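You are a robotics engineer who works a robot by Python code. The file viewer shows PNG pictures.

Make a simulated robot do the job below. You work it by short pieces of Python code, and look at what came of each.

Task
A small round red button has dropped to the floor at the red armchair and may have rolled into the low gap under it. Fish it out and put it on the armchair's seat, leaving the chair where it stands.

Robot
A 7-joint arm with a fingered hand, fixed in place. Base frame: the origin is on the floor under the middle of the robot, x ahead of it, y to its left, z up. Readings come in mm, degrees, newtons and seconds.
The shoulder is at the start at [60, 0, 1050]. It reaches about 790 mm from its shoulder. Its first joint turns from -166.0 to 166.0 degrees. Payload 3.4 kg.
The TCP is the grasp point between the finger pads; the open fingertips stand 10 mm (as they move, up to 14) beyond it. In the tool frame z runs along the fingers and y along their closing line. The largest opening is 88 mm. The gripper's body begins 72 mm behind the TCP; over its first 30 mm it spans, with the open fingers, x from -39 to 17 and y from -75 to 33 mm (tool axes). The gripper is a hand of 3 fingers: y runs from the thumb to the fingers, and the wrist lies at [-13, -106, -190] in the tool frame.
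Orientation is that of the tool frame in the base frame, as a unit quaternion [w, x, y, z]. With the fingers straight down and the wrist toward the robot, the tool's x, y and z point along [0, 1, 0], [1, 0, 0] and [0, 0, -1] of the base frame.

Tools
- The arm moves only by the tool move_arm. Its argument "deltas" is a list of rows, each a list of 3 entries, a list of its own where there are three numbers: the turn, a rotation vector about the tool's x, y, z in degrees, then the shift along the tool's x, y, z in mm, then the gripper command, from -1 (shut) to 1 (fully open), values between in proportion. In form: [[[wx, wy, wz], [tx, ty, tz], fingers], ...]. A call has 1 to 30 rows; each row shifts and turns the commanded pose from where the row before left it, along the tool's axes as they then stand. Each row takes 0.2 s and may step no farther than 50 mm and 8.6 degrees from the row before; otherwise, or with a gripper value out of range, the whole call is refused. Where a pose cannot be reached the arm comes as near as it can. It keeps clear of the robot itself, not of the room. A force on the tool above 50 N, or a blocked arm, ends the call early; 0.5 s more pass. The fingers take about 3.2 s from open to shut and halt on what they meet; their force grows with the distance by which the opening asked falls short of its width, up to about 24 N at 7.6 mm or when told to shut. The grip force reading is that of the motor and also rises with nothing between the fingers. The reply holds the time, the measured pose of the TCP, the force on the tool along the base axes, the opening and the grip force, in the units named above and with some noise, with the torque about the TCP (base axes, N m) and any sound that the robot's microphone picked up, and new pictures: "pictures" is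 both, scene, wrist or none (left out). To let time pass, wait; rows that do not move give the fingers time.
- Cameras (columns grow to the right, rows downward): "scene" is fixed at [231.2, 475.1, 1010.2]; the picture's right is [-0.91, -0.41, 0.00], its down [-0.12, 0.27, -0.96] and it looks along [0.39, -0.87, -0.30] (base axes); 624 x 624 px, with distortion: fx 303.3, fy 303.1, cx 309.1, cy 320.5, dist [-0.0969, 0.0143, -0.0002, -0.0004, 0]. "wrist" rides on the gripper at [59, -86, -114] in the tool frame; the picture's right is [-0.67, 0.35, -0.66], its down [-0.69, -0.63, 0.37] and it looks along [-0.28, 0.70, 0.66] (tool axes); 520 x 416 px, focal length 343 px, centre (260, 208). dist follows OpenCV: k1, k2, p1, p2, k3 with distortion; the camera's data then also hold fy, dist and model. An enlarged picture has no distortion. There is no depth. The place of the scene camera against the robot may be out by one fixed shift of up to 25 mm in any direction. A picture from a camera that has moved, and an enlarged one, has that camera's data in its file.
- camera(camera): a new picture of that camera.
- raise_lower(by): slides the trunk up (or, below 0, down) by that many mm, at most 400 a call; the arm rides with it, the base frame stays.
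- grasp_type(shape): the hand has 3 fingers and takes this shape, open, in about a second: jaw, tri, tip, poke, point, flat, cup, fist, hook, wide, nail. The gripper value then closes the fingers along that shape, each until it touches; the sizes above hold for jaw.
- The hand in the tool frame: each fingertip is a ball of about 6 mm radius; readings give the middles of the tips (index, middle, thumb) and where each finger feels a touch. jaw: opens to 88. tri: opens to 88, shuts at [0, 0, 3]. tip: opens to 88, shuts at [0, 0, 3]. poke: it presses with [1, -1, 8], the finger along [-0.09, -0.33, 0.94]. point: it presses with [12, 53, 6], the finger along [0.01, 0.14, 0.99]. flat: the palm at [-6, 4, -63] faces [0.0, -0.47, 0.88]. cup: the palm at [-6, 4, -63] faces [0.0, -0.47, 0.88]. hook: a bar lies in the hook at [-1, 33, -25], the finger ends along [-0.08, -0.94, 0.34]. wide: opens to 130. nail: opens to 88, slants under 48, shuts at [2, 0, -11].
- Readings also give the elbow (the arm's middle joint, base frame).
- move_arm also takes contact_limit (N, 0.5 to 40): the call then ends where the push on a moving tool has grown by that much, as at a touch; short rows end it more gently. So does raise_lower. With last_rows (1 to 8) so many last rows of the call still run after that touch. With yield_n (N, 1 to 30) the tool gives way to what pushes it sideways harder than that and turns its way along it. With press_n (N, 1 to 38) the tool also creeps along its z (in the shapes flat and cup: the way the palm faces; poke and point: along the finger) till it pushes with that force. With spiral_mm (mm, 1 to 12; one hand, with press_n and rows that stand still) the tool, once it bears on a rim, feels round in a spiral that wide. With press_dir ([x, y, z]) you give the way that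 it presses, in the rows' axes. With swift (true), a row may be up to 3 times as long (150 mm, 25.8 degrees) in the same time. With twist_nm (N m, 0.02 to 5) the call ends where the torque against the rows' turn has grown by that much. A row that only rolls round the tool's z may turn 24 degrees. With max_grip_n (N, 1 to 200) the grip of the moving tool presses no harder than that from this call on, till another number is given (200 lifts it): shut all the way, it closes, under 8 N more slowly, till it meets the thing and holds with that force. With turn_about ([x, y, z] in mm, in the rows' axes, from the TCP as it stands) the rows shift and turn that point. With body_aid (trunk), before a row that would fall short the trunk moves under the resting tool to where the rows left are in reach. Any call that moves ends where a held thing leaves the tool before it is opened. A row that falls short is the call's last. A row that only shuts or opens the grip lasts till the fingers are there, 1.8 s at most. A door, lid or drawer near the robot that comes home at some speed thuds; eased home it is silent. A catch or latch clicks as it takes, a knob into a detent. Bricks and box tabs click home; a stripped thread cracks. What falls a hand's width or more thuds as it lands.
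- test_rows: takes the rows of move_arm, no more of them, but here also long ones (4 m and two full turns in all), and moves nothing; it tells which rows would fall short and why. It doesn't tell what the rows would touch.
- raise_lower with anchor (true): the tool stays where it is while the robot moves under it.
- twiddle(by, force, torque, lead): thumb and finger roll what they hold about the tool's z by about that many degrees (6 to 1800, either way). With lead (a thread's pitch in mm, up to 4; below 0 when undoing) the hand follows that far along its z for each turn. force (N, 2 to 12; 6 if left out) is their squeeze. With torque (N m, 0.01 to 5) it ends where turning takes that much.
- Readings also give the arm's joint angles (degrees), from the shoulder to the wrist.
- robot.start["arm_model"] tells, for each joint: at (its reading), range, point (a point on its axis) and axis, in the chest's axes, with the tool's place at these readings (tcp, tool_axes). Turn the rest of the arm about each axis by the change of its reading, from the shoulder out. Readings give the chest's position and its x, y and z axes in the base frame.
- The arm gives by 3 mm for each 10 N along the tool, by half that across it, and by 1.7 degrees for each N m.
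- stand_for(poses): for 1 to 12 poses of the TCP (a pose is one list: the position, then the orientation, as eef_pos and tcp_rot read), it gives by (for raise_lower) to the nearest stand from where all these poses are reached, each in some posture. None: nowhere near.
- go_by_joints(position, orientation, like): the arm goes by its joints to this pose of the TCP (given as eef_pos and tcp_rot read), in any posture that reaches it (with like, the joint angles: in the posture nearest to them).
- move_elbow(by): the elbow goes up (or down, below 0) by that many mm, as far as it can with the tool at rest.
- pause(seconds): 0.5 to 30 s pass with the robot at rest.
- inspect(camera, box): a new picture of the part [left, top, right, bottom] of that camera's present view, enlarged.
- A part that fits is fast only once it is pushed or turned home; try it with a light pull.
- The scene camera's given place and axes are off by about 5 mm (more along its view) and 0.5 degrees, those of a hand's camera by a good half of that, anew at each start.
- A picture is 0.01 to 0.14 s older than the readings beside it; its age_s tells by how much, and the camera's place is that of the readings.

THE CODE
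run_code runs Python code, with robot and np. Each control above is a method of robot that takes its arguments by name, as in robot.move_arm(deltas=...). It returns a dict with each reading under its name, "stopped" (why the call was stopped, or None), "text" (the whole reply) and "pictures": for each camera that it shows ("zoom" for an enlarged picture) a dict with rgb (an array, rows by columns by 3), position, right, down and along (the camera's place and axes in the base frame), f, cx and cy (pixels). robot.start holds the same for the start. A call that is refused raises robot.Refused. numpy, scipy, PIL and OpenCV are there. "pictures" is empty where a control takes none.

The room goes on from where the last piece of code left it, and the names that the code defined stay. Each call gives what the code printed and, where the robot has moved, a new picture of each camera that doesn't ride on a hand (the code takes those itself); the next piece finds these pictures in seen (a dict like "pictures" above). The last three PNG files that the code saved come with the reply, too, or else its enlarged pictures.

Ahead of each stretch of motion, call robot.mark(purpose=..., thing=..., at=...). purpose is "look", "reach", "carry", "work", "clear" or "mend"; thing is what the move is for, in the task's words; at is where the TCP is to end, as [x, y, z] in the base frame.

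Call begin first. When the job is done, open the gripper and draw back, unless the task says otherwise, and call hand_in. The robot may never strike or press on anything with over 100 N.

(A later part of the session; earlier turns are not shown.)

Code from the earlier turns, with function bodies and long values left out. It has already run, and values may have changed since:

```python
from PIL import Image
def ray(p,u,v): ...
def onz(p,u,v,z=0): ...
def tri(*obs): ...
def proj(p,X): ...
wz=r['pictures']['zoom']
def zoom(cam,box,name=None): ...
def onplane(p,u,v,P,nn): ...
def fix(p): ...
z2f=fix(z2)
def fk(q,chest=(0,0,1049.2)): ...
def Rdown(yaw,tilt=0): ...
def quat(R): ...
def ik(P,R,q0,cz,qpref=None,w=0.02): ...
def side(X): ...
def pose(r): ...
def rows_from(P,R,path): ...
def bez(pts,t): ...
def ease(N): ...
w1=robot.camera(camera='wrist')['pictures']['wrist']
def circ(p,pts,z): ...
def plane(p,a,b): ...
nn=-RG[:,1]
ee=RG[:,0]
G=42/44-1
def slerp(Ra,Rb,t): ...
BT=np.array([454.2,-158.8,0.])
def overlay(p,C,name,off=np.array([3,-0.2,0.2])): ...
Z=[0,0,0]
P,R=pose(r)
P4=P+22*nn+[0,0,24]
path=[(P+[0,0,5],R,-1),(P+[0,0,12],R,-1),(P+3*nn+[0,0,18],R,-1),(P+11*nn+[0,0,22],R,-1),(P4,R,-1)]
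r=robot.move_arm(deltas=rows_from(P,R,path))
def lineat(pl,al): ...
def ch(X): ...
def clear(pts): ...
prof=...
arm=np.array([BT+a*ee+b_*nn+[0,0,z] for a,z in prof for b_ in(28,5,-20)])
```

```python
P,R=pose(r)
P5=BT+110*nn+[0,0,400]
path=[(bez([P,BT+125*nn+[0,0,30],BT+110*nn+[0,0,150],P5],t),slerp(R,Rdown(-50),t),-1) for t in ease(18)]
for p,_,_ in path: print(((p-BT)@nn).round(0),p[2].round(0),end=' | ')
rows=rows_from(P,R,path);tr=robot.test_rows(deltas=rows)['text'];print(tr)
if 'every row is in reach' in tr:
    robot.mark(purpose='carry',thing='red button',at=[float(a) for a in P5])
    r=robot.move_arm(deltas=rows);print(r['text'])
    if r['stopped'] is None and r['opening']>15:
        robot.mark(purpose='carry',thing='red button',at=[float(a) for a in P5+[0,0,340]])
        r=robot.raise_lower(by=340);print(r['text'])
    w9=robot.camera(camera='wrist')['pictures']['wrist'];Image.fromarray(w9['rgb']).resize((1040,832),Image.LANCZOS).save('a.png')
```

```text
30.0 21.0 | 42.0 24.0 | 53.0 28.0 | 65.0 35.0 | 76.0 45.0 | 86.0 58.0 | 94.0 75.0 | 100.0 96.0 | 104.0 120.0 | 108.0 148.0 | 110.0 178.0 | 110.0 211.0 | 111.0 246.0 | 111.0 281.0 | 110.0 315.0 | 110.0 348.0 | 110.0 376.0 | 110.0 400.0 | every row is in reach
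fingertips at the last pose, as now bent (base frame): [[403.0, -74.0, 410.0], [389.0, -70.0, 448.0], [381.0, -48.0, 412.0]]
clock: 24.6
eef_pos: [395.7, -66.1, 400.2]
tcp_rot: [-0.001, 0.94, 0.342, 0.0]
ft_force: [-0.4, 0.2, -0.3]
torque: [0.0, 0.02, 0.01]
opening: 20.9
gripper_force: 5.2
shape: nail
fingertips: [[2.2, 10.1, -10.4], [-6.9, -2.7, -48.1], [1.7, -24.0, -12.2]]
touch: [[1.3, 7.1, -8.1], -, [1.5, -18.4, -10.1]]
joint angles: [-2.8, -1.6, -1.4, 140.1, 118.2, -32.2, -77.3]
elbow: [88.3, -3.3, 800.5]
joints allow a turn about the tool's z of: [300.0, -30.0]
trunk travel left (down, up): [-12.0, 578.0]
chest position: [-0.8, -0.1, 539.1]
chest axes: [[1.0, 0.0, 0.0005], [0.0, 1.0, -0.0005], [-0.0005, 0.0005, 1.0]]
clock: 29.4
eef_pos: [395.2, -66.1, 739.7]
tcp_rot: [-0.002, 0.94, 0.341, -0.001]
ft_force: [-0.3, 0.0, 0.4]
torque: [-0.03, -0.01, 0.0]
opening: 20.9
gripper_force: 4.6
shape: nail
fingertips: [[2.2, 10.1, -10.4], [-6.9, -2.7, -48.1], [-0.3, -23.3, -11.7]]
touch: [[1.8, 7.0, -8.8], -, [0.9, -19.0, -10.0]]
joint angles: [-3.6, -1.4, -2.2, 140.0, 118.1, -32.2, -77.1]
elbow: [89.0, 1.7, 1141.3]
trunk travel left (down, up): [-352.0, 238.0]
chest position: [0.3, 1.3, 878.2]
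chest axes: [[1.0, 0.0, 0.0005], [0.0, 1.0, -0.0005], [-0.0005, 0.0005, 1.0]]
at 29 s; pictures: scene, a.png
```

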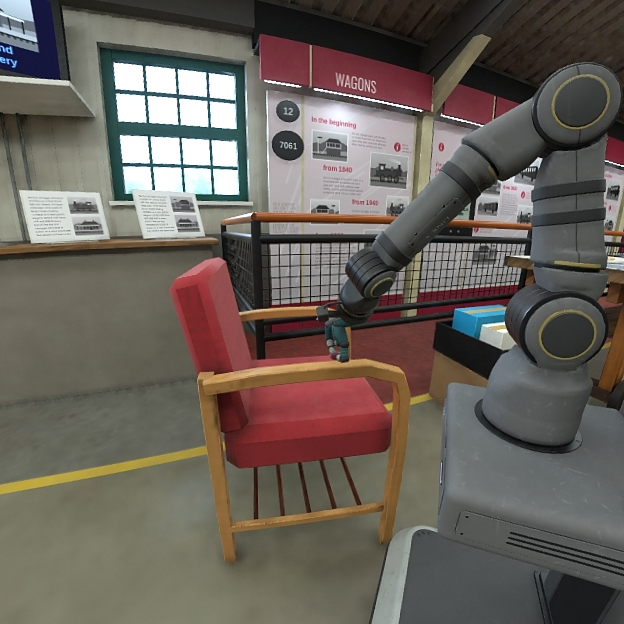

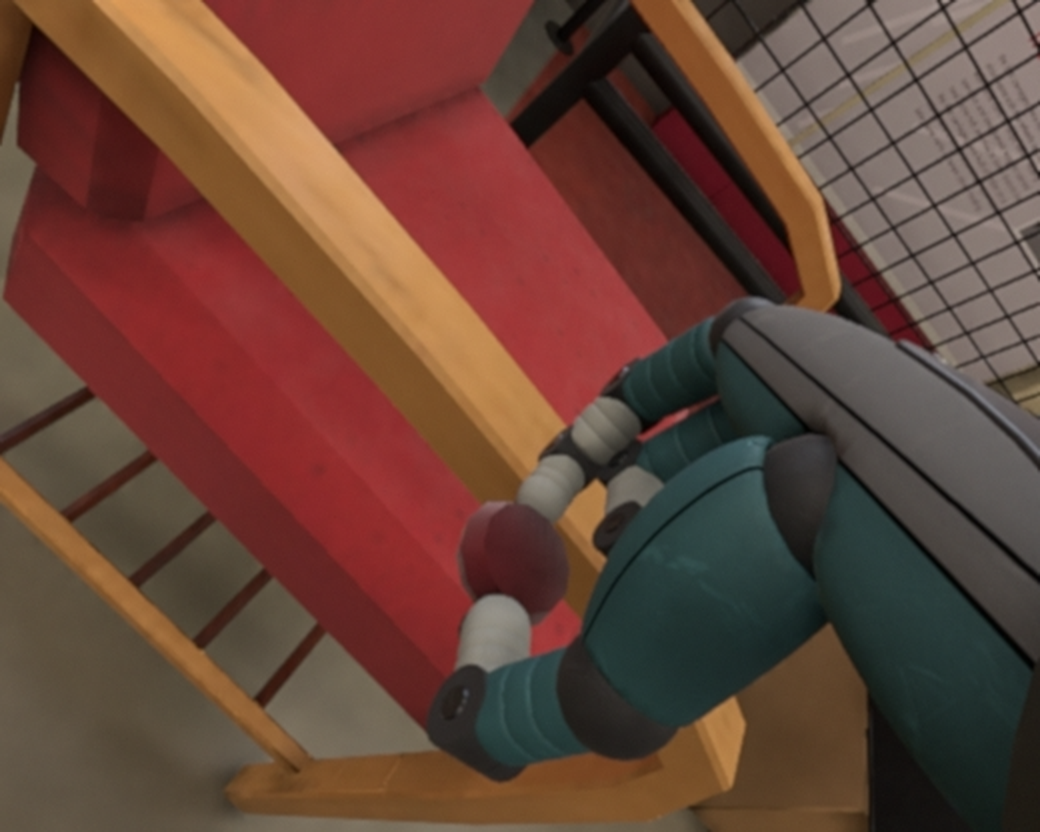

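```python
P,R=pose(r);qn=np.array(r['joint angles'])
print('seat corner',tri((w9,241,44),(wz,425,88)))
RS=Rdown(-22,1);P6=BT-95*ee-225*nn+[0,0,515]
q6,err=ik(P6,RS,[47,80,0,55,60,20,-80],878,w=np.array([.001,.001,1,.001,.001,.001,.001]));print(P6,q6,err)
for t in np.linspace(0,1,11):
    p,Rr,pts=fk(qn*(1-t)+q6*t,(0,0,878));print(round(t,1),ch(p),Rr[:,2].round(2),clear(pts),round(np.linalg.norm(arm-p,axis=1).min()))
path=[(bez([P,P6+[0,0,290],P6],t),slerp(R,RS,t),-1) for t in ease(20)]
rows=rows_from(P,R,path);print(robot.test_rows(deltas=rows)['text'])
q=qn
for p,Rr,g in path:
    q,err=ik(p,Rr,q,878);print(ch(p),q.round(0),round(err,1),clear(fk(q,(0,0,878))[2]))
```

```text
seat corner (array([ 881.3, -461.1,  479.7]), [np.float64(3.6), np.float64(3.6)])
[ 497.07  -399.242  515.   ] [ 48.246  75.753   0.     61.744  65.435  17.439 -85.622] 1.8923048713844507e-05
0.0 [  2. 109. 738.] [-0.  0. -1.] [376, 308, 238] 98
0.1 [ 26.  65. 736.] [ 0.03 -0.01 -1.  ] [376, 281, 212] 66
0.2 [ 44.  20. 729.] [ 0.05 -0.02 -1.  ] [376, 252, 187] 48
0.3 [ 53. -25. 717.] [ 0.07 -0.03 -1.  ] [376, 224, 164] 35
0.4 [ 54. -68. 700.] [ 0.08 -0.04 -1.  ] [376, 198, 145] 52
0.5 [  47. -109.  678.] [ 0.08 -0.04 -1.  ] [372, 175, 125] 90
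0.6 [  32. -146.  651.] [ 0.08 -0.04 -1.  ] [358, 150, 115] 130
0.7 [  10. -177.  621.] [ 0.07 -0.04 -1.  ] [336, 132, 118] 169
0.8 [ -20. -201.  588.] [ 0.06 -0.03 -1.  ] [307, 122, 121] 204
0.9 [ -55. -218.  552.] [ 0.04 -0.02 -1.  ] [272, 117, 121] 236
1.0 [ -95. -225.  515.] [ 0.02 -0.01 -1.  ] [235, 105, 125] 260
every row is in reach
fingertips at the last pose, as now bent (base frame): [[508.0, -401.0, 526.0], [493.0, -405.0, 564.0], [477.0, -391.0, 527.0]]
[ -4.  91. 743.] [ -2.  -2.  -4. 139. 118. -30. -82.] 0.0 [376, 301, 231]
[-11.  68. 747.] [  1.  -1.  -7. 137. 119. -27. -88.] 0.0 [376, 292, 223]
[-18.  43. 750.] [  4.   1.  -9. 135. 121. -23. -95.] 0.0 [376, 283, 215]
[-26.  16. 751.] [   7.    4.  -11.  131.  126.  -19. -105.] 0.0 [376, 274, 209]
[-34. -12. 752.] [  13.    7.  -11.  127.  133.  -16. -117.] 0.0 [376, 266, 204]
[-42. -41. 750.] [  22.   11.   -6.  123.  142.  -13. -130.] 0.0 [376, 259, 202]
[-50. -68. 746.] [  32.   15.    1.  118.  149.  -12. -142.] 0.0 [376, 253, 198]
[-58. -95. 739.] [  42.   20.    8.  113.  153.  -12. -151.] 0.0 [376, 246, 191]
[ -65. -119.  729.] [  49.   25.   13.  108.  155.  -12. -158.] 0.0 [376, 236, 185]
[ -71. -141.  716.] [  54.   31.   17.  103.  155.  -12. -163.] 0.0 [374, 225, 180]
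[ -77. -161.  701.] [  58.   36.   20.   98.  154.  -12. -167.] 0.0 [368, 213, 175]
[ -81. -178.  683.] [  61.   42.   23.   93.  153.  -12. -171.] 0.0 [359, 201, 170]
[ -85. -192.  663.] [  64.   48.   26.   88.  148.  -12. -172.] 0.0 [346, 188, 165]
[ -89. -203.  641.] [  66.   54.   29.   84.  142.  -13. -172.] 0.0 [330, 174, 160]
[ -91. -211.  618.] [  68.   60.   33.   80.  137.  -13. -172.] 0.0 [312, 162, 155]
[ -93. -217.  595.] [  70.   67.   36.   76.  130.  -14. -172.] 0.0 [291, 150, 148]
[ -94. -221.  572.] [  72.   73.   40.   72.  124.  -15. -172.] 0.0 [269, 136, 140]
[ -95. -224.  551.] [  74.   79.   45.   68.  116.  -17. -172.] 0.0 [246, 121, 132]
[ -95. -225.  531.] [  77.   86.   52.   65.  106.  -20. -172.] 0.0 [223, 105, 127]
[ -95. -225.  515.] [  80.   97.   65.   62.   91.  -27. -172.] 1.1 [197, 83, 124]
at 29 s; pictures: scene
```

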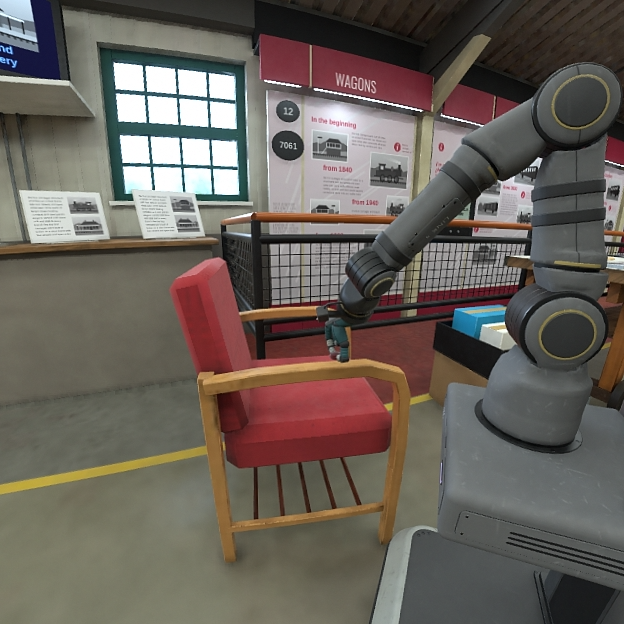

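```python
P6a=BT-85*ee-215*nn+[0,0,630]
q6,err=ik(P6a,RS,[47,60,0,85,70,15,-80],878,w=np.array([.001,.001,1,.001,.001,.001,.001]));print(P6a,q6,err)
dm=min(np.linalg.norm(arm-fk(qn*(1-t)+q6*t,(0,0,878))[0],axis=1).min() for t in np.linspace(0,1,41));print(dm)
assert dm>45 and q6[5]>0
robot.mark(purpose='carry',thing='red button',at=[float(a) for a in P6])
r=robot.go_by_joints(position=[float(a) for a in P6a],orientation=quat(RS),like=[float(a) for a in q6]);print(r['text'])
w10=robot.camera(camera='wrist')['pictures']['wrist'];Image.fromarray(w10['rgb']).resize((1040,832),Image.LANCZOS).save('a.png')
if r['stopped'] is None and r['opening']>15:
    P,R=pose(r);P6[2]=505
    path=[(bez([P,P6+[0,0,70],P6],t),slerp(R,RS,t),-1) for t in ease(7)]
    rows=rows_from(P,R,path);tr=robot.test_rows(deltas=rows)['text'];print(tr)
    if 'every row is in reach' in tr:
        robot.mark(purpose='carry',thing='red button',at=[float(a) for a in P6])
        r=robot.move_arm(deltas=rows);print(r['text'])
        w11=robot.camera(camera='wrist')['pictures']['wrist'];Image.fromarray(w11['rgb']).resize((1040,832),Image.LANCZOS).save('b.png')
        print(clear(fk(r['joint angles'],r['chest position'])[2]))
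```

```text
[ 500.01  -385.408  630.   ] [ 46.913  55.02   -0.     76.708  50.278  19.728 -68.658] 3.3247197259069954e-05
60.165184343392916
Traceback (most recent call last):
  File "code23", line 6, in <module>
    r=robot.go_by_joints(position=[float(a) for a in P6a],orientation=quat(RS),like=[float(a) for a in q6]);print(r['text'])
Refused: it found no way there; nothing moved
at 29 s; pictures: scene
```

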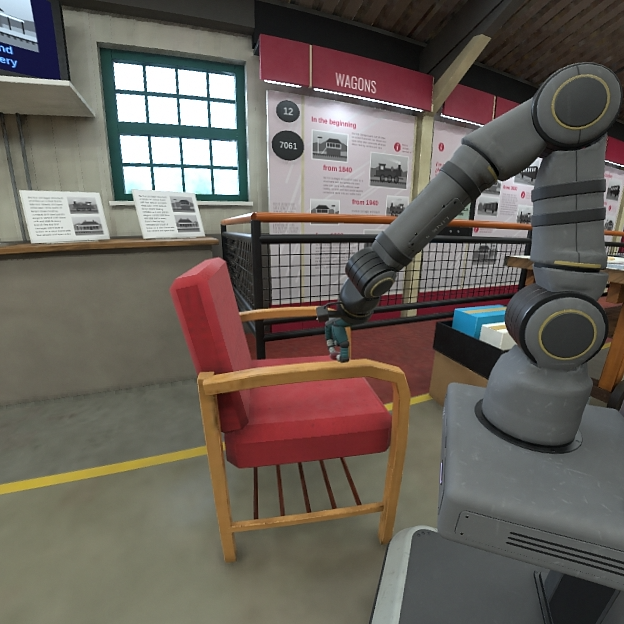

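```python
P,R=pose(r)
for yaw in(-60,-70,-80):
    RS=Rdown(yaw,1);P6=BT-100*ee-240*nn+[0,0,505]
    path=[(bez([P,P6+[0,0,300],P6],t),slerp(R,RS,t),-1) for t in ease(20)]
    rows=rows_from(P,R,path+[(P6-[0,0,35],RS,-1)]);print(yaw,robot.test_rows(deltas=rows)['text'])
    q=qn
    for i,(p,Rr,g) in enumerate(path+[(P6-[0,0,30],RS,-1)]):
        qp=q.copy();qp[2]=0
        q,err=ik(p,Rr,q,878,qpref=qp,w=np.array([.01,.01,.1,.01,.01,.01,.01]))
        if i%2==0: print(ch(p),q.round(0),round(err,1),clear(fk(q,(0,0,878))[2]))
```

```text
-60 every row is in reach
fingertips at the last pose, as now bent (base frame): [[509.0, -422.0, 481.0], [495.0, -416.0, 519.0], [491.0, -395.0, 482.0]]
[ -5.  90. 743.] [  3.  -1.  -0. 139. 119. -30. -81.] 0.0 [376, 301, 231]
[-19.  40. 749.] [ 12.   2.  -0. 133. 121. -26. -91.] 0.0 [376, 282, 215]
[-36. -18. 751.] [  21.    8.   -0.  125.  126.  -22. -102.] 0.0 [376, 266, 204]
[-53. -76. 745.] [  29.   17.    0.  115.  131.  -20. -113.] 0.0 [376, 252, 196]
[ -68. -129.  727.] [  34.   26.    0.  105.  136.  -18. -121.] 0.0 [376, 234, 184]
[ -81. -173.  698.] [  37.   37.    0.   95.  138.  -17. -125.] 0.0 [368, 210, 173]
[ -90. -205.  658.] [  39.   47.   -0.   85.  137.  -15. -124.] 0.0 [349, 182, 162]
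[ -96. -226.  612.] [  41.   57.   -0.   77.  132.  -14. -119.] 0.0 [318, 153, 149]
[ -99. -236.  564.] [  41.   66.   -0.   70.  125.  -13. -111.] 0.0 [280, 126, 128]
[-100. -240.  522.] [  41.   75.   -0.   63.  119.  -13. -105.] 0.0 [243, 101, 114]
[-100. -240.  475.] [  41.   84.   -0.   53.  116.  -13. -102.] 0.0 [200, 71, 112]
-70 every row is in reach
fingertips at the last pose, as now bent (base frame): [[507.0, -423.0, 481.0], [495.0, -415.0, 519.0], [494.0, -393.0, 482.0]]
[ -5.  90. 743.] [  3.  -1.  -0. 139. 119. -31. -81.] 0.0 [376, 301, 231]
[-19.  40. 749.] [ 12.   2.  -0. 133. 121. -27. -90.] 0.0 [376, 282, 215]
[-36. -18. 751.] [  21.    9.   -0.  125.  125.  -24. -100.] 0.0 [376, 266, 204]
[-53. -76. 745.] [  28.   17.   -0.  115.  129.  -22. -108.] 0.0 [376, 252, 196]
[ -68. -129.  727.] [  33.   27.    0.  104.  132.  -21. -113.] 0.0 [376, 234, 184]
[ -81. -173.  698.] [  36.   37.   -0.   94.  132.  -21. -114.] 0.0 [368, 210, 173]
[ -90. -205.  658.] [  38.   48.   -0.   84.  130.  -20. -111.] 0.0 [348, 182, 162]
[ -96. -226.  612.] [  39.   58.   -0.   76.  126.  -20. -106.] 0.0 [316, 153, 149]
[ -99. -236.  564.] [  39.   67.   -0.   67.  122.  -20. -100.] 0.0 [276, 126, 128]
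[-100. -240.  522.] [ 39.  76.  -0.  60. 119. -21. -95.] 0.0 [238, 100, 114]
[-100. -240.  475.] [ 39.  86.   0.  50. 118. -21. -94.] 0.0 [194, 69, 112]
-80 every row is in reach
fingertips at the last pose, as now bent (base frame): [[506.0, -424.0, 481.0], [495.0, -413.0, 519.0], [498.0, -392.0, 482.0]]
[ -5.  90. 743.] [  2.  -1.  -0. 139. 119. -31. -81.] 0.0 [376, 301, 231]
[-19.  40. 749.] [ 12.   3.  -0. 133. 121. -28. -89.] 0.0 [376, 283, 215]
[-36. -18. 751.] [ 20.   9.  -0. 124. 125. -25. -97.] 0.0 [376, 266, 204]
[-53. -76. 745.] [  27.   18.   -0.  114.  128.  -24. -104.] 0.0 [376, 252, 196]
[ -68. -129.  727.] [  32.   27.   -0.  103.  130.  -24. -107.] 0.0 [376, 234, 184]
[ -81. -173.  698.] [  35.   38.   -0.   93.  130.  -25. -106.] 0.0 [367, 210, 173]
[ -90. -205.  658.] [  36.   49.   -0.   82.  128.  -26. -103.] 0.0 [346, 182, 161]
[ -96. -226.  612.] [ 37.  59.  -0.  73. 125. -27. -98.] 0.0 [312, 154, 149]
[ -99. -236.  564.] [ 37.  69.  -0.  64. 123. -28. -93.] 0.0 [269, 127, 130]
[-100. -240.  522.] [ 37.  78.  -0.  55. 122. -29. -91.] 0.0 [228, 101, 117]
[-100. -240.  475.] [ 37.  89.   0.  44. 123. -30. -91.] 0.0 [182, 67, 116]
at 29 s; pictures: scene
```

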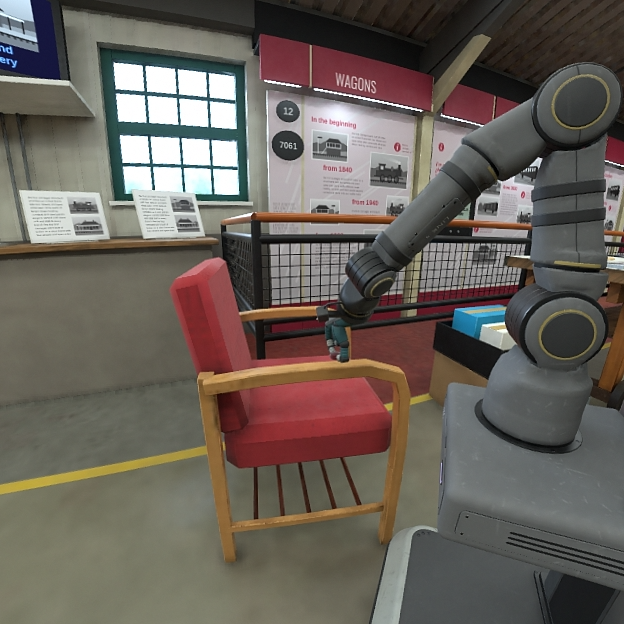

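```python
RS=Rdown(-60,1);P6=BT-100*ee-240*nn+[0,0,500]
path=[(bez([P,P6+[0,0,305],P6],t),slerp(R,RS,t),-1) for t in ease(20)]
robot.mark(purpose='carry',thing='red button',at=[float(a) for a in P6])
r=robot.move_arm(deltas=rows_from(P,R,path));print(r['text'])
w11=robot.camera(camera='wrist')['pictures']['wrist'];Image.fromarray(w11['rgb']).resize((1040,832),Image.LANCZOS).save('a.png')
zoom('scene',[230,260,450,480],'b.png')
print(clear(fk(r['joint angles'],r['chest position'])[2]))
```

```text
clock: 33.9
eef_pos: [502.7, -415.7, 501.2]
tcp_rot: [0.008, 0.965, 0.262, 0.002]
ft_force: [-0.1, -0.6, -0.3]
torque: [-0.01, 0.0, 0.03]
opening: 20.9
gripper_force: 5.5
shape: nail
fingertips: [[2.2, 10.1, -10.4], [-6.9, -2.7, -48.1], [-0.3, -23.3, -11.7]]
touch: [[1.8, 7.3, -8.9], -, [1.2, -18.9, -10.3]]
joint angles: [36.9, 79.9, -7.3, 57.4, 136.1, -10.4, -115.1]
elbow: [268.2, -160.8, 890.3]
joints allow a turn about the tool's z of: [40.0, -20.0]
trunk travel left (down, up): [-352.0, 238.0]
chest position: [-0.2, -0.7, 877.8]
chest axes: [[1.0, 0.0, 0.0001], [0.0, 1.0, 0.0002], [-0.0001, -0.0002, 1.0]]
[220, 86, 113]
at 34 s; pictures: scene, a.png, b.png
```

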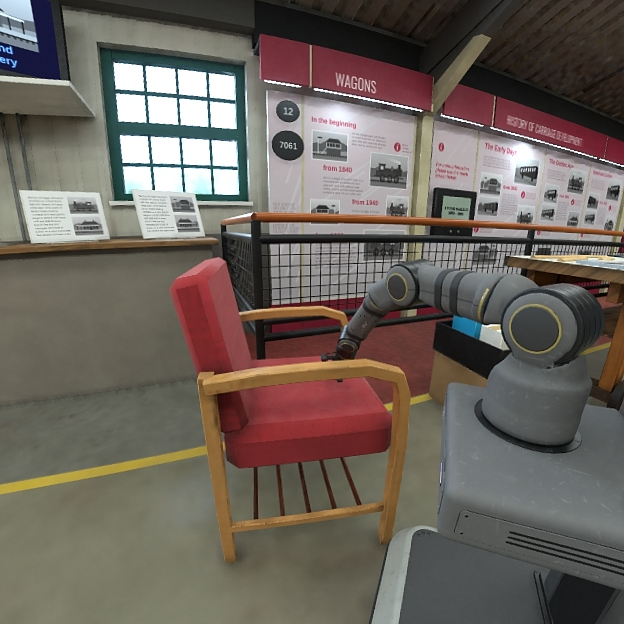

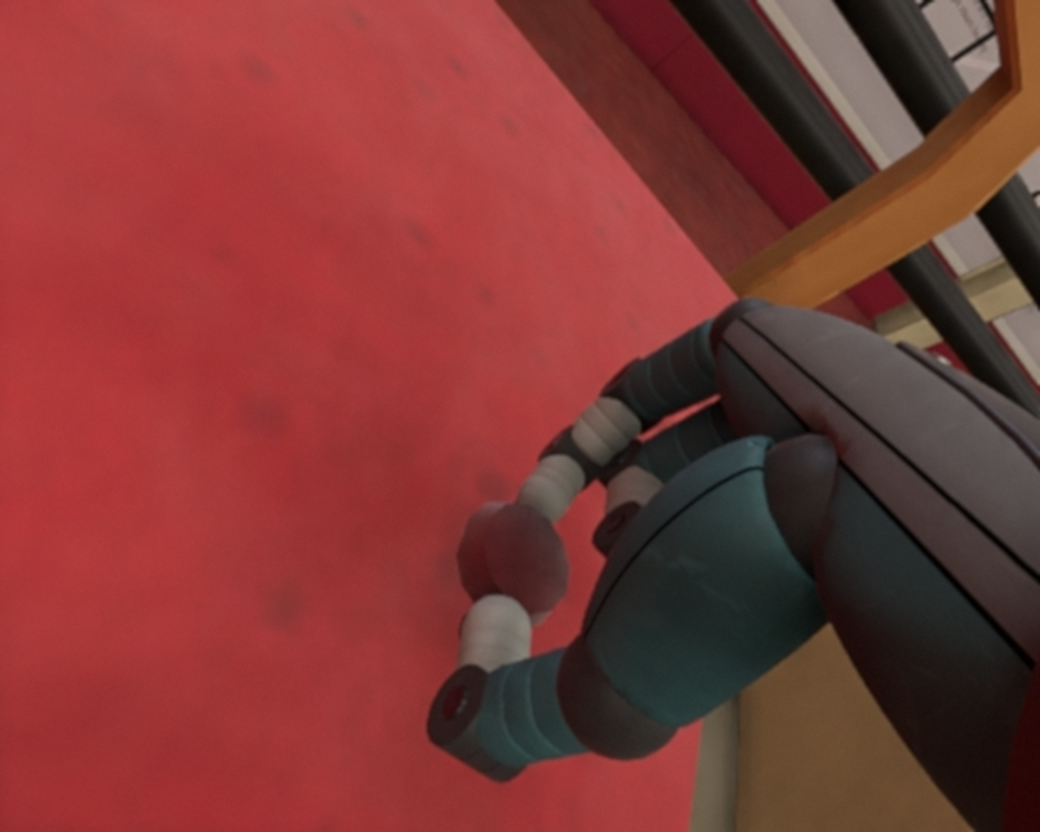

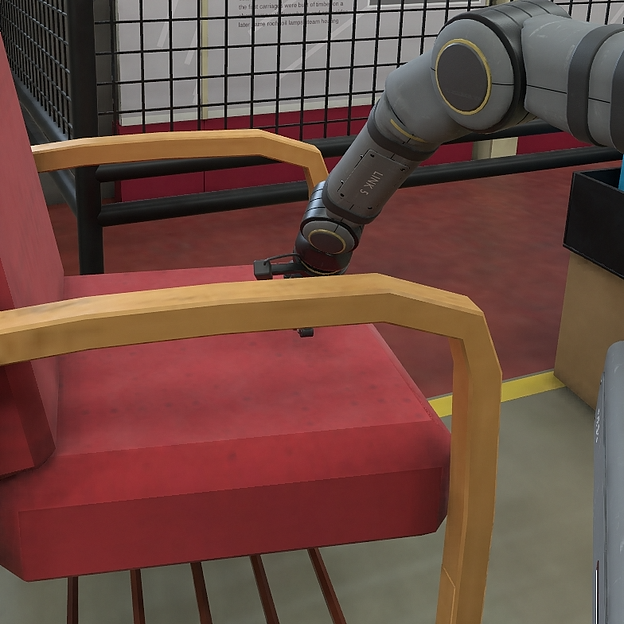

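```python
robot.mark(purpose='carry',thing='red button',at=[502,-416,474])
dn=RS.T@np.array([0,0,-1.])
rows=[[Z,[float(a) for a in dn*d],-1] for d in [5,5,4,3]+[1.5]*15]
r=robot.move_arm(deltas=rows,contact_limit=2.0);print(r['text'])
zoom('wrist',[160,190,360,350],'a.png')
print(clear(fk(r['joint angles'],r['chest position'])[2]))
```

```text
clock: 36.8
eef_pos: [503.8, -414.4, 475.5]
tcp_rot: [0.009, 0.965, 0.261, 0.002]
ft_force: [0.4, 1.2, 1.0]
torque: [-0.04, -0.04, 0.01]
opening: 20.8
gripper_force: 5.2
shape: nail
fingertips: [[1.7, 10.3, -10.5], [-6.9, -2.7, -48.1], [-0.3, -23.3, -11.7]]
touch: [[1.4, 6.7, -9.1], -, [1.0, -18.8, -10.0]]
joint angles: [37.0, 85.2, -7.5, 52.2, 135.2, -10.5, -113.6]
elbow: [266.9, -158.3, 867.3]
joints allow a turn about the tool's z of: [30.0, -20.0]
trunk travel left (down, up): [-352.0, 238.0]
chest position: [-0.2, -0.6, 877.8]
chest axes: [[1.0, 0.0, 0.0001], [0.0, 1.0, 0.0001], [-0.0001, -0.0001, 1.0]]
stopped in row 12: the force on the tool changed by as much as was asked; the commanded pose now lies on the row's line, as far along as the tool got
[197, 69, 114]
at 37 s; pictures: scene, a.png
```

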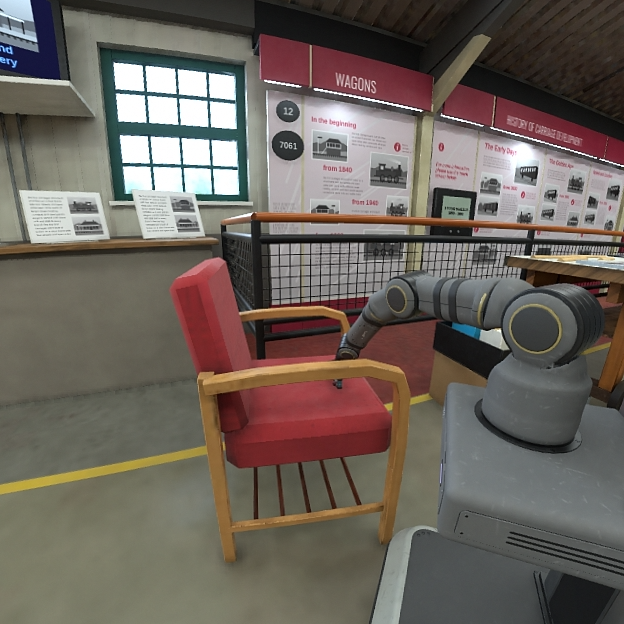

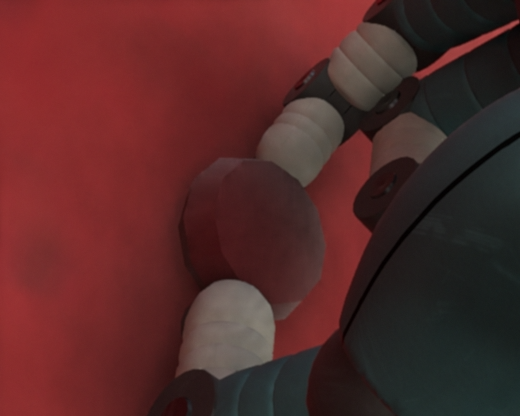

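```python
P,R=pose(r);PL=P.copy()
P7=P+70*nn+[0,0,270]
robot.mark(purpose='clear',thing='red button',at=[float(a) for a in P7])
r=robot.move_arm(deltas=[[Z,Z,G]]);print(r['text'])
zoom('wrist',[160,190,360,350],'a.png')
if r['opening']>36:
    path=[(P+[0,0,6],R,G),(P+[0,0,15],R,G),(P+[0,0,28],R,G)]+[(bez([P+[0,0,28],P+[0,0,170],P7],t),R,1) for t in ease(10)]
    r=robot.move_arm(deltas=rows_from(P,R,path));print(r['text'])
    w12=robot.camera(camera='wrist')['pictures']['wrist'];Image.fromarray(w12['rgb']).resize((1040,832),Image.LANCZOS).save('b.png')
    ze=zoom('scene',[150,240,500,590],'c.png')
    print(2*proj(w12,PL+R@np.array([1,-6,-9])))
```

```text
clock: 38.4
eef_pos: [502.5, -415.8, 480.9]
tcp_rot: [0.008, 0.965, 0.262, 0.001]
ft_force: [2.1, -3.2, 10.8]
mean force: [0.77, -1.33, 4.78]
torque: [0.27, 0.22, -0.01]
opening: 48.4
gripper_force: 0.0
shape: nail
fingertips: [[-0.1, 27.0, -10.1], [-6.9, -2.9, -39.4], [-0.5, -34.9, -7.5]]
touch: [-, -, [-3.5, -33.2, 0.0]]
joint angles: [37.7, 84.2, -6.4, 52.8, 135.0, -11.0, -114.6]
elbow: [262.8, -163.9, 872.2]
joints allow a turn about the tool's z of: [30.0, -20.0]
trunk travel left (down, up): [-352.0, 238.0]
chest position: [-0.6, -0.4, 877.9]
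chest axes: [[1.0, -0.0001, 0.0007], [0.0001, 1.0, -0.0002], [-0.0007, 0.0002, 1.0]]
clock: 42.7
eef_pos: [463.9, -355.6, 744.9]
tcp_rot: [0.01, 0.965, 0.261, 0.003]
ft_force: [-0.3, 0.3, -0.1]
torque: [-0.02, 0.01, 0.02]
opening: 83.0
gripper_force: 0.0
shape: nail
fingertips: [[-0.3, 48.1, 1.6], [-6.6, -2.4, -39.0], [0.0, -49.6, 1.5]]
joint angles: [42.3, 29.9, 4.8, 96.0, 138.4, -23.1, -125.0]
elbow: [179.0, -103.8, 1087.7]
joints allow a turn about the tool's z of: [90.0, -30.0]
trunk travel left (down, up): [-352.0, 238.0]
chest position: [-0.3, -0.5, 877.8]
chest axes: [[1.0, 0.0, 0.0002], [0.0, 1.0, 0.0], [-0.0002, 0.0, 1.0]]
[219.461 569.318]
at 43 s; pictures: scene, a.png, b.png, c.png
```

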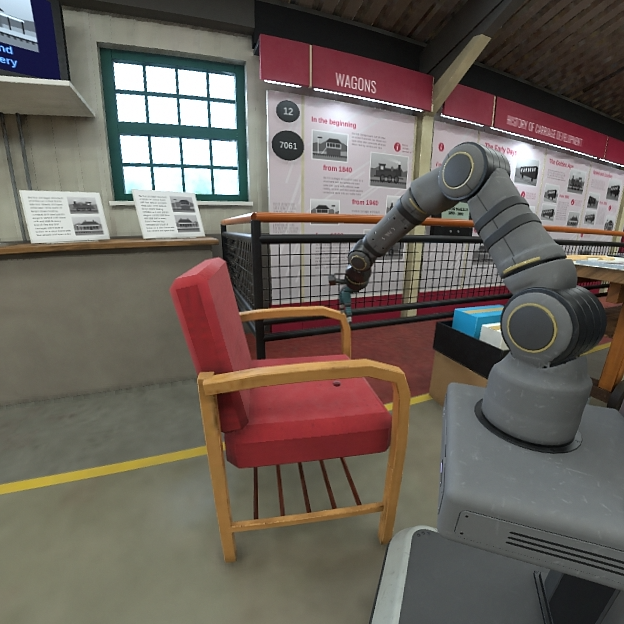

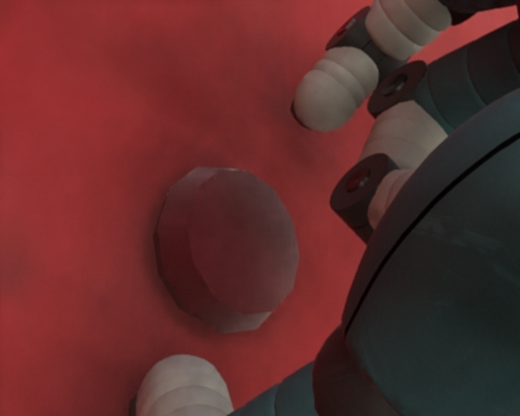

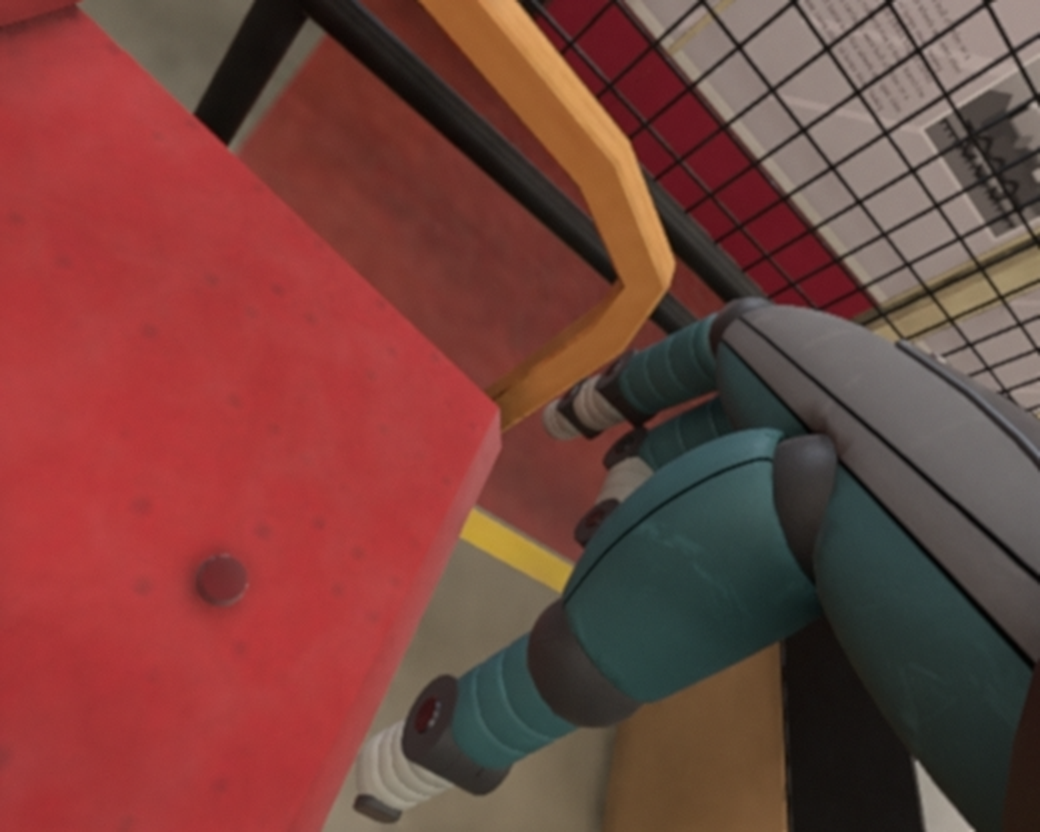

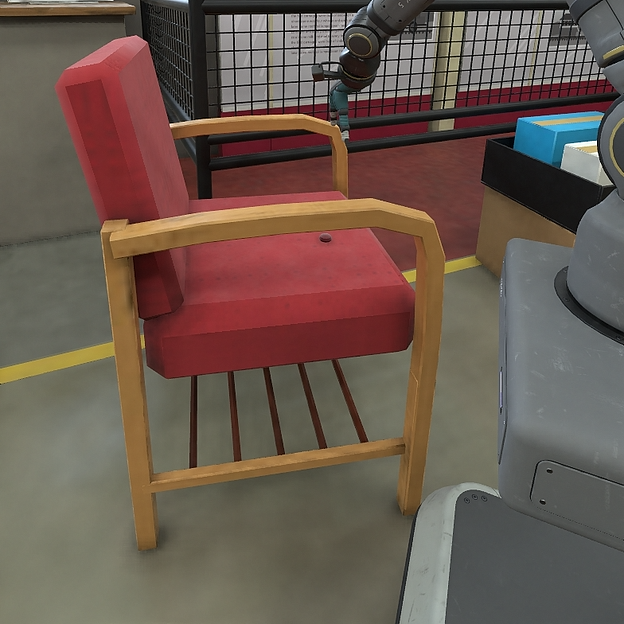

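Request:
hand_in()

```text
Handed in.
```

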